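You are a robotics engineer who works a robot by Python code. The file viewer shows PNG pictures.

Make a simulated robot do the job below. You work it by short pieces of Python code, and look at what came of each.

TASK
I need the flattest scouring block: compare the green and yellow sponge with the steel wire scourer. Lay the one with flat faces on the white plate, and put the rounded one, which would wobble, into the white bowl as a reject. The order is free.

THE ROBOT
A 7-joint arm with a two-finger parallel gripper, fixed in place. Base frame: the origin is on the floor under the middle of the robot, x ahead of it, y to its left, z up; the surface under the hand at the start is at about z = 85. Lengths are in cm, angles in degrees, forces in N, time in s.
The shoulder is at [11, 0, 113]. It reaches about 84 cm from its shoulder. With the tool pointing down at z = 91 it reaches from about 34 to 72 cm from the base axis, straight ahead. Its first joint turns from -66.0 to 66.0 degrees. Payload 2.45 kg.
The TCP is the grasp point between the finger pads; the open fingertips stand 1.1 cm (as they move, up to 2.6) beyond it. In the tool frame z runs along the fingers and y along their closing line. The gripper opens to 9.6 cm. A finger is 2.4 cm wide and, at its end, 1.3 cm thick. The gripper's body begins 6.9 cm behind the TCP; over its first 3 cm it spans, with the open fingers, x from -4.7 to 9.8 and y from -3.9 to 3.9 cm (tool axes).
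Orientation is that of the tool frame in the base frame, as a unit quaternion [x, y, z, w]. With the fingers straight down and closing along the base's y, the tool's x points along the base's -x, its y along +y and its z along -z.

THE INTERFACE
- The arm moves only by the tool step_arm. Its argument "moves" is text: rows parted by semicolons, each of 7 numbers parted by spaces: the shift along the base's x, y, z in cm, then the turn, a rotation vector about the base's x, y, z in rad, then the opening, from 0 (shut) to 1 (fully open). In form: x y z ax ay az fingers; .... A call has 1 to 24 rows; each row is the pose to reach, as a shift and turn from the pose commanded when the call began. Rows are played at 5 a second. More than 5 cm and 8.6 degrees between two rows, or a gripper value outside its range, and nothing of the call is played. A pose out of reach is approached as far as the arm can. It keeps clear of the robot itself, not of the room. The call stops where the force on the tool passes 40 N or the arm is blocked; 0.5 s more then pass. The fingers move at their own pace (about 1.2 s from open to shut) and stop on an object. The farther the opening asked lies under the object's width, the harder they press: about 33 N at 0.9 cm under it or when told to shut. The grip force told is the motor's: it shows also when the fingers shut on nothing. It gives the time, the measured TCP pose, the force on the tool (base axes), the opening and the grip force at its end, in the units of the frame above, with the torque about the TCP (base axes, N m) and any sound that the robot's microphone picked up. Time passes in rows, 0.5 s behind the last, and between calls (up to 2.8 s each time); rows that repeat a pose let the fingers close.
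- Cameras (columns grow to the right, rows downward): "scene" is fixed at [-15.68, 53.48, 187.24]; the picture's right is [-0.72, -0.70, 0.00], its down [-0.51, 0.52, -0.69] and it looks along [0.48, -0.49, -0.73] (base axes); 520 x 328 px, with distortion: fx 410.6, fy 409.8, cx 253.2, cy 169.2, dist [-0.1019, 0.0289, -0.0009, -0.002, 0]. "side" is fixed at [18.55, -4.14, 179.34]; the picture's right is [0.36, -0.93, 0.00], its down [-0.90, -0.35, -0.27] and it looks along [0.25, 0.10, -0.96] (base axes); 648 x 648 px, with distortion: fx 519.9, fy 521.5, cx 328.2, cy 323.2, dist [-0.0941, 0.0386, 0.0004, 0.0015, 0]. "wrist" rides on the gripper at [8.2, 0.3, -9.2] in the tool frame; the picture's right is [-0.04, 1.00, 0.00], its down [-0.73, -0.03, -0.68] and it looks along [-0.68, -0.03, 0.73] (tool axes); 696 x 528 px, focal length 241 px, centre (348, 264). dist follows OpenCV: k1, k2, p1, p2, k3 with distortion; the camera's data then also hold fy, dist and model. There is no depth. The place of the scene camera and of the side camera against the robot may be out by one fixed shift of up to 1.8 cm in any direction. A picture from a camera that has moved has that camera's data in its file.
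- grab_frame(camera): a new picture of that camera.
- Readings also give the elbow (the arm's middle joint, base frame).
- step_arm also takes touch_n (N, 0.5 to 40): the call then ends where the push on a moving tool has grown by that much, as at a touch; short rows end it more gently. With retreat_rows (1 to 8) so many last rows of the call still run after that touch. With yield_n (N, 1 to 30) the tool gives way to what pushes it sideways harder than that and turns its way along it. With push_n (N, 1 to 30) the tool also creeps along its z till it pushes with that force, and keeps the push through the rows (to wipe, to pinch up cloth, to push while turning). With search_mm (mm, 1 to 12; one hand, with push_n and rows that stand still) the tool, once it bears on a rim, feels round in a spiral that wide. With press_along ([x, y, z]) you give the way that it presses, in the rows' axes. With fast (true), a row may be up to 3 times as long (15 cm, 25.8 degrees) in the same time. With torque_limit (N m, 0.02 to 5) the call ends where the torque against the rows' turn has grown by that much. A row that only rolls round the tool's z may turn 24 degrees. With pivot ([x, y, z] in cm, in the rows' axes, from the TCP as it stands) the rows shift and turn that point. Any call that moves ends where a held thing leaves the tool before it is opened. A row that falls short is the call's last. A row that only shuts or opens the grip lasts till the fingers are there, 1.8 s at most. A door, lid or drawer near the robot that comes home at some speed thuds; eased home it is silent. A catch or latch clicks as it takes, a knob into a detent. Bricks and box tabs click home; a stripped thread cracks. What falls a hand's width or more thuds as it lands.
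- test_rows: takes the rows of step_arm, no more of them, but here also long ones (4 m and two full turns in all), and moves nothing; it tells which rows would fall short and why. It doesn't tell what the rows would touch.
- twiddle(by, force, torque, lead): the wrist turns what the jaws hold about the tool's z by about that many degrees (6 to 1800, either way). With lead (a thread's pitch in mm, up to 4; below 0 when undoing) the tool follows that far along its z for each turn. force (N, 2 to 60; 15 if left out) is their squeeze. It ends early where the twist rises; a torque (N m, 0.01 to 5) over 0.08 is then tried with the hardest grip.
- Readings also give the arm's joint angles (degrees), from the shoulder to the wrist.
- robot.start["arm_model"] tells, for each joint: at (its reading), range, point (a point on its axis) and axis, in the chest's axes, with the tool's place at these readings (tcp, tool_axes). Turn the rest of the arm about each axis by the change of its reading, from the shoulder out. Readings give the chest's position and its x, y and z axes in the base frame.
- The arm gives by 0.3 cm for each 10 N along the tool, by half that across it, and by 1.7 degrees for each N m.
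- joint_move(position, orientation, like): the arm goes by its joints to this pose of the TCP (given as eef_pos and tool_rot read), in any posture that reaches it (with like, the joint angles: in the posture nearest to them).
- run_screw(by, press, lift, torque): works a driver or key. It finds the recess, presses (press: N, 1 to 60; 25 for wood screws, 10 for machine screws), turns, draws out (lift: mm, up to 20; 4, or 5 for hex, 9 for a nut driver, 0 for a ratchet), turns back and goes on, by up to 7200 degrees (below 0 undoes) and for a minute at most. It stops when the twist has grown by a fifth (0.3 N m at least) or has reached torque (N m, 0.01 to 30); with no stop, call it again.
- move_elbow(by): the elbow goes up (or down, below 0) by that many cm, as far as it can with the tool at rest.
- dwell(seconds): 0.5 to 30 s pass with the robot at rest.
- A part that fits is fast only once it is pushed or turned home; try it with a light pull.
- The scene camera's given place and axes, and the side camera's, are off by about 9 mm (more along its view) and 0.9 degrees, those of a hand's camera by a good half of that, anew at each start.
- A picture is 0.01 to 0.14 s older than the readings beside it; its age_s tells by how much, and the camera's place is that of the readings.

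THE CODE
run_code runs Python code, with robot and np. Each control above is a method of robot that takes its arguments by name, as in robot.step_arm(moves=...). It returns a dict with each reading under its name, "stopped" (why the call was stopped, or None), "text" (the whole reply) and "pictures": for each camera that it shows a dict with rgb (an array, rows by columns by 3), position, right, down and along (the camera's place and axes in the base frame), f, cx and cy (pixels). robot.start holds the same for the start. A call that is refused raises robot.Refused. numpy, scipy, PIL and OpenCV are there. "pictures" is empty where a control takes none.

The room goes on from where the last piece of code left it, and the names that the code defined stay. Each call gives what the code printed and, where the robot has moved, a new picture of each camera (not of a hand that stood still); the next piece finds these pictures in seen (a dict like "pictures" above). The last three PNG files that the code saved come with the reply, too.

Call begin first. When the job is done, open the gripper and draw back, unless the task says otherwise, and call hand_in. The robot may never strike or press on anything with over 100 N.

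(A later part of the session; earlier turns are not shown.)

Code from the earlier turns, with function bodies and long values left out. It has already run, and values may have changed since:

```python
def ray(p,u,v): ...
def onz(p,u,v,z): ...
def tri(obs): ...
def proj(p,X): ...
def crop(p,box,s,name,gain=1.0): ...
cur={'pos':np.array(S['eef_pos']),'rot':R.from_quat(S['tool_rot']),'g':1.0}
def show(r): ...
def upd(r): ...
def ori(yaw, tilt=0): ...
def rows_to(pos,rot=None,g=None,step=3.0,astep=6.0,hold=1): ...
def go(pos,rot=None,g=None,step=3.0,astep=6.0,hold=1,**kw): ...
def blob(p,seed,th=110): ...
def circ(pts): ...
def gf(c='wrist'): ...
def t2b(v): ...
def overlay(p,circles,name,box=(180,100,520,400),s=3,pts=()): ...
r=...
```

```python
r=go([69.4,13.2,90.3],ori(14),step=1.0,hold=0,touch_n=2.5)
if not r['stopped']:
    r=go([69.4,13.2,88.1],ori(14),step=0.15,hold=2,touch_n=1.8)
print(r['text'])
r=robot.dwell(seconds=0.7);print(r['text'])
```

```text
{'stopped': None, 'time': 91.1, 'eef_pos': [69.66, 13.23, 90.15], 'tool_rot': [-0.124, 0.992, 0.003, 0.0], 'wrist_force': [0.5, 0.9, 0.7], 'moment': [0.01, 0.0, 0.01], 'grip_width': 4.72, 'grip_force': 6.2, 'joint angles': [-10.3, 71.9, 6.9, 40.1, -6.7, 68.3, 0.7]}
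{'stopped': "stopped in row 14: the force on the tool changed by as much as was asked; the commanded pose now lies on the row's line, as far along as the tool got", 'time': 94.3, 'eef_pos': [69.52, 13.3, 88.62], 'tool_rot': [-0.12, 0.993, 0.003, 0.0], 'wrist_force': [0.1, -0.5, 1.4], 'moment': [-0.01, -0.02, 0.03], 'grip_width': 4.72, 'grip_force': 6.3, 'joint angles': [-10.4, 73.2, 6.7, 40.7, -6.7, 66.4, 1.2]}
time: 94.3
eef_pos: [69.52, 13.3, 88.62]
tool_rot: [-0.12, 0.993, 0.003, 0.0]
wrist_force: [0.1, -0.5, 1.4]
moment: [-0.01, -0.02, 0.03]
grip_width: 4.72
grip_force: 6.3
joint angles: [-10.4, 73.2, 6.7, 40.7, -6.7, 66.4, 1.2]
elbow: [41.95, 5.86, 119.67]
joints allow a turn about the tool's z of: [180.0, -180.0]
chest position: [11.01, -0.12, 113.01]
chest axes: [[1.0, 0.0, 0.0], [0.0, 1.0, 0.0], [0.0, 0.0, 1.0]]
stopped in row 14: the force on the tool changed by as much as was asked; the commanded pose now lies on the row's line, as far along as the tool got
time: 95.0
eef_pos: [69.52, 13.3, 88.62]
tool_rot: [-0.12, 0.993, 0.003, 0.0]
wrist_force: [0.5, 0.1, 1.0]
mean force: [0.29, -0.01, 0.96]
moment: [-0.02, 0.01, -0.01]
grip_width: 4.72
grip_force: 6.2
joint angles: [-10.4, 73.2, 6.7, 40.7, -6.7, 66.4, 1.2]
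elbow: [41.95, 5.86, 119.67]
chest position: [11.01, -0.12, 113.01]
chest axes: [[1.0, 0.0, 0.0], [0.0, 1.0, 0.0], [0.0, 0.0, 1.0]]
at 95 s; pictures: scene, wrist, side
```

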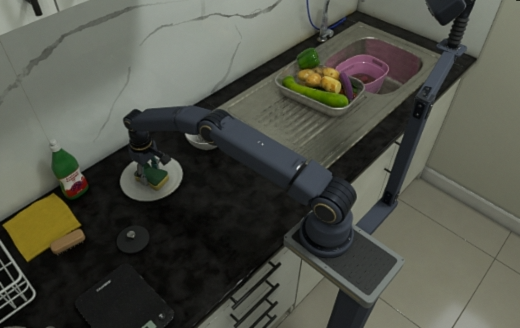

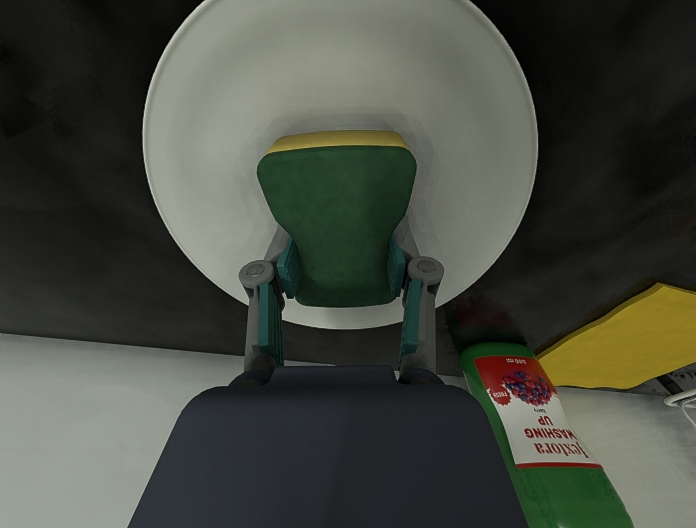

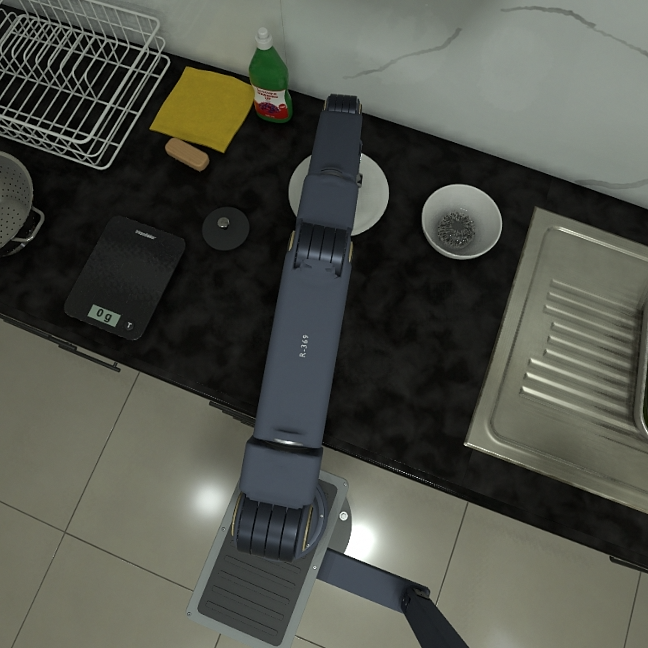

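```python
r=go(cur['pos'],g=0.65,hold=3)
r=go(cur['pos'],g=0.86,hold=4)
r=go([69.2,13.2,97],ori(14),step=1.2,hold=1)
crop(gf(),(160,0,540,320),3,'a.png',1.2)
r=go([58,4,104],ori(3),g=1.0,step=2.5,hold=1)
crop(gf(),(60,60,640,340),2,'b.png',1.2)
r=go([40,0,109],ori(0),step=2.5,hold=2)
r=robot.dwell(seconds=3);show(r)
crop(gf('side'),(270,130,520,280),5,'c.png',1.2)
```

```text
{'stopped': None, 'time': 96.3, 'eef_pos': [69.52, 13.3, 88.62], 'tool_rot': [-0.12, 0.993, 0.003, 0.0], 'wrist_force': [0.1, -0.3, -0.7], 'moment': [0.03, -0.01, -0.01], 'grip_width': 6.27, 'grip_force': 0.8, 'joint angles': [-10.4, 73.2, 6.7, 40.7, -6.7, 66.4, 1.2]}
{'stopped': None, 'time': 98.1, 'eef_pos': [69.52, 13.3, 88.62], 'tool_rot': [-0.12, 0.993, 0.003, 0.0], 'wrist_force': [0.1, 0.0, 0.1], 'moment': [0.04, 0.01, 0.01], 'grip_width': 8.25, 'grip_force': 0.2, 'joint angles': [-10.4, 73.2, 6.7, 40.7, -6.7, 66.4, 1.2]}
{'stopped': None, 'time': 100.1, 'eef_pos': [68.99, 12.92, 97.03], 'tool_rot': [-0.12, 0.993, -0.003, 0.0], 'wrist_force': [-0.2, 0.2, -0.1], 'moment': [-0.03, 0.01, -0.02], 'grip_width': 8.25, 'grip_force': 0.1, 'joint angles': [-10.5, 64.2, 6.5, 42.8, -6.5, 73.3, 1.4]}
{'stopped': None, 'time': 102.1, 'eef_pos': [58.16, 4.13, 103.85], 'tool_rot': [-0.029, 1.0, 0.0, 0.0], 'wrist_force': [0.3, 0.0, -0.6], 'moment': [-0.02, 0.02, 0.0], 'grip_width': 9.59, 'grip_force': 0.1, 'joint angles': [-1.7, 33.8, 4.9, 86.8, -3.3, 59.6, 4.1]}
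{'stopped': None, 'time': 104.2, 'eef_pos': [40.06, -0.1, 109.08], 'tool_rot': [0.001, 1.0, 0.002, -0.001], 'wrist_force': [-0.6, 0.6, 0.3], 'moment': [0.0, 0.02, -0.04], 'grip_width': 9.59, 'grip_force': 0.0, 'joint angles': [3.5, 0.4, 3.2, 123.9, 0.3, 55.8, -0.3]}
{'stopped': None, 'time': 107.2, 'eef_pos': [40.1, -0.09, 109.07], 'tool_rot': [0.001, 1.0, 0.002, -0.002], 'wrist_force': [-0.4, 1.2, 0.8], 'moment': [0.0, -0.03, -0.02], 'grip_width': 9.59, 'grip_force': 0.0, 'joint angles': [3.4, 0.5, 3.2, 123.7, 0.3, 55.9, -0.3]}
at 107 s; pictures: scene, wrist, side, a.png, b.png, c.png
```

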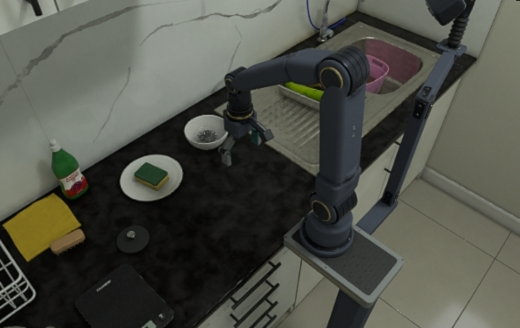

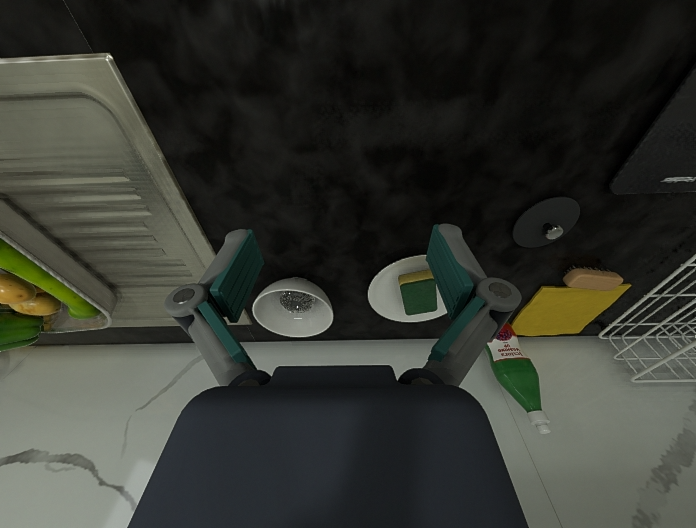

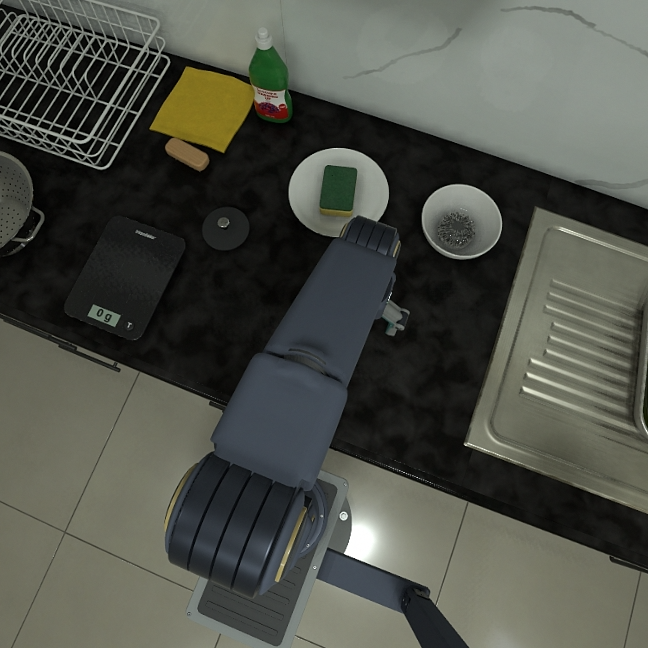

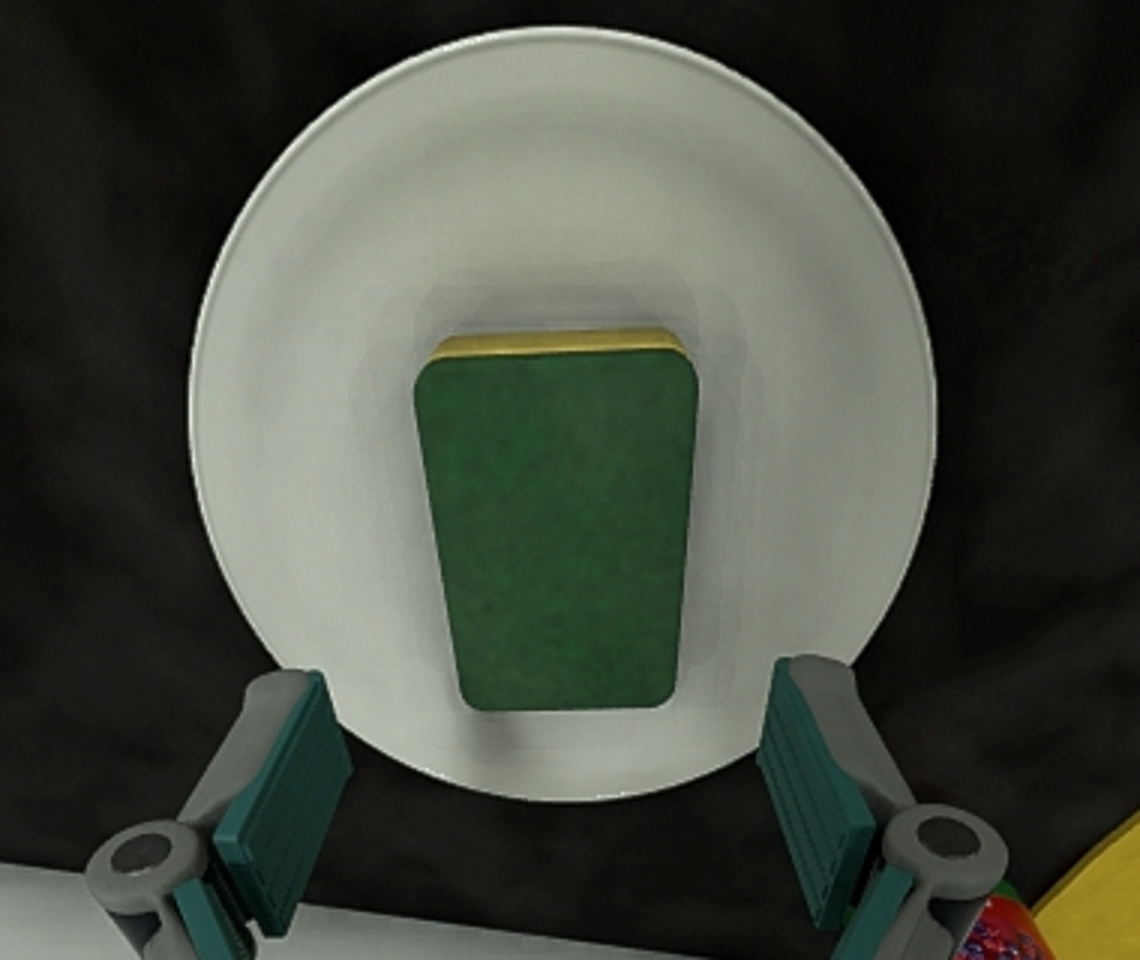

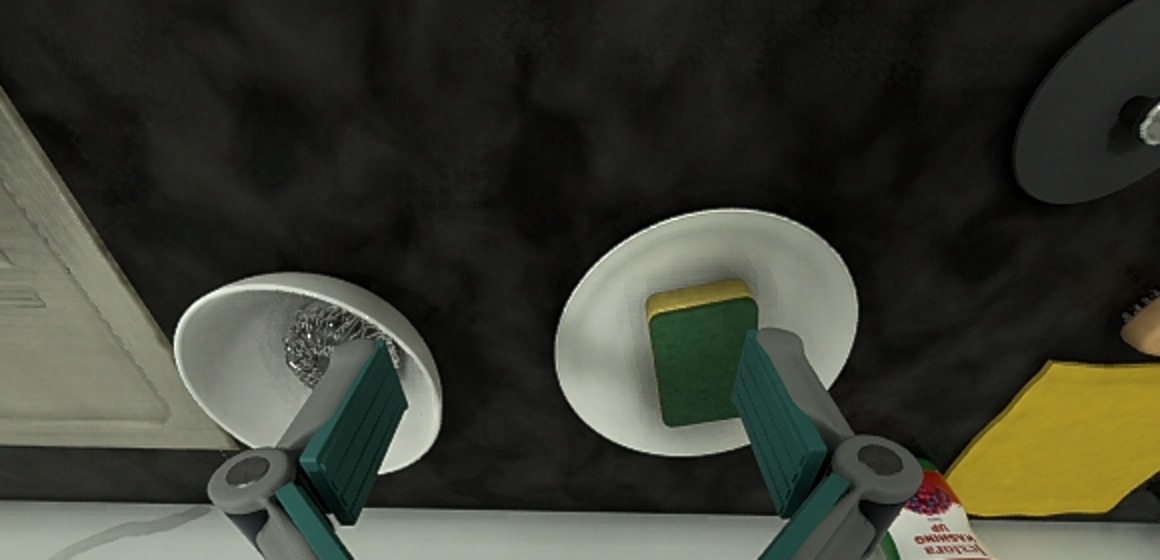

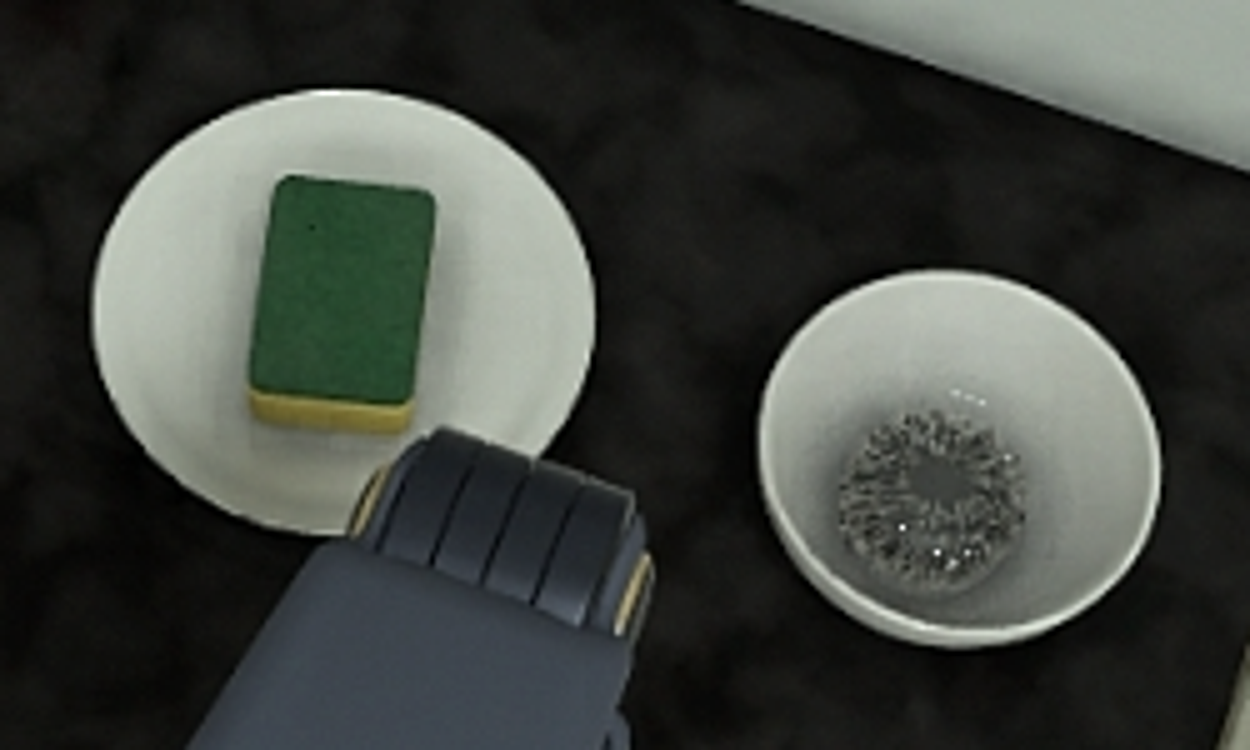

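Request:
hand_in()

```text
Handed in.
```

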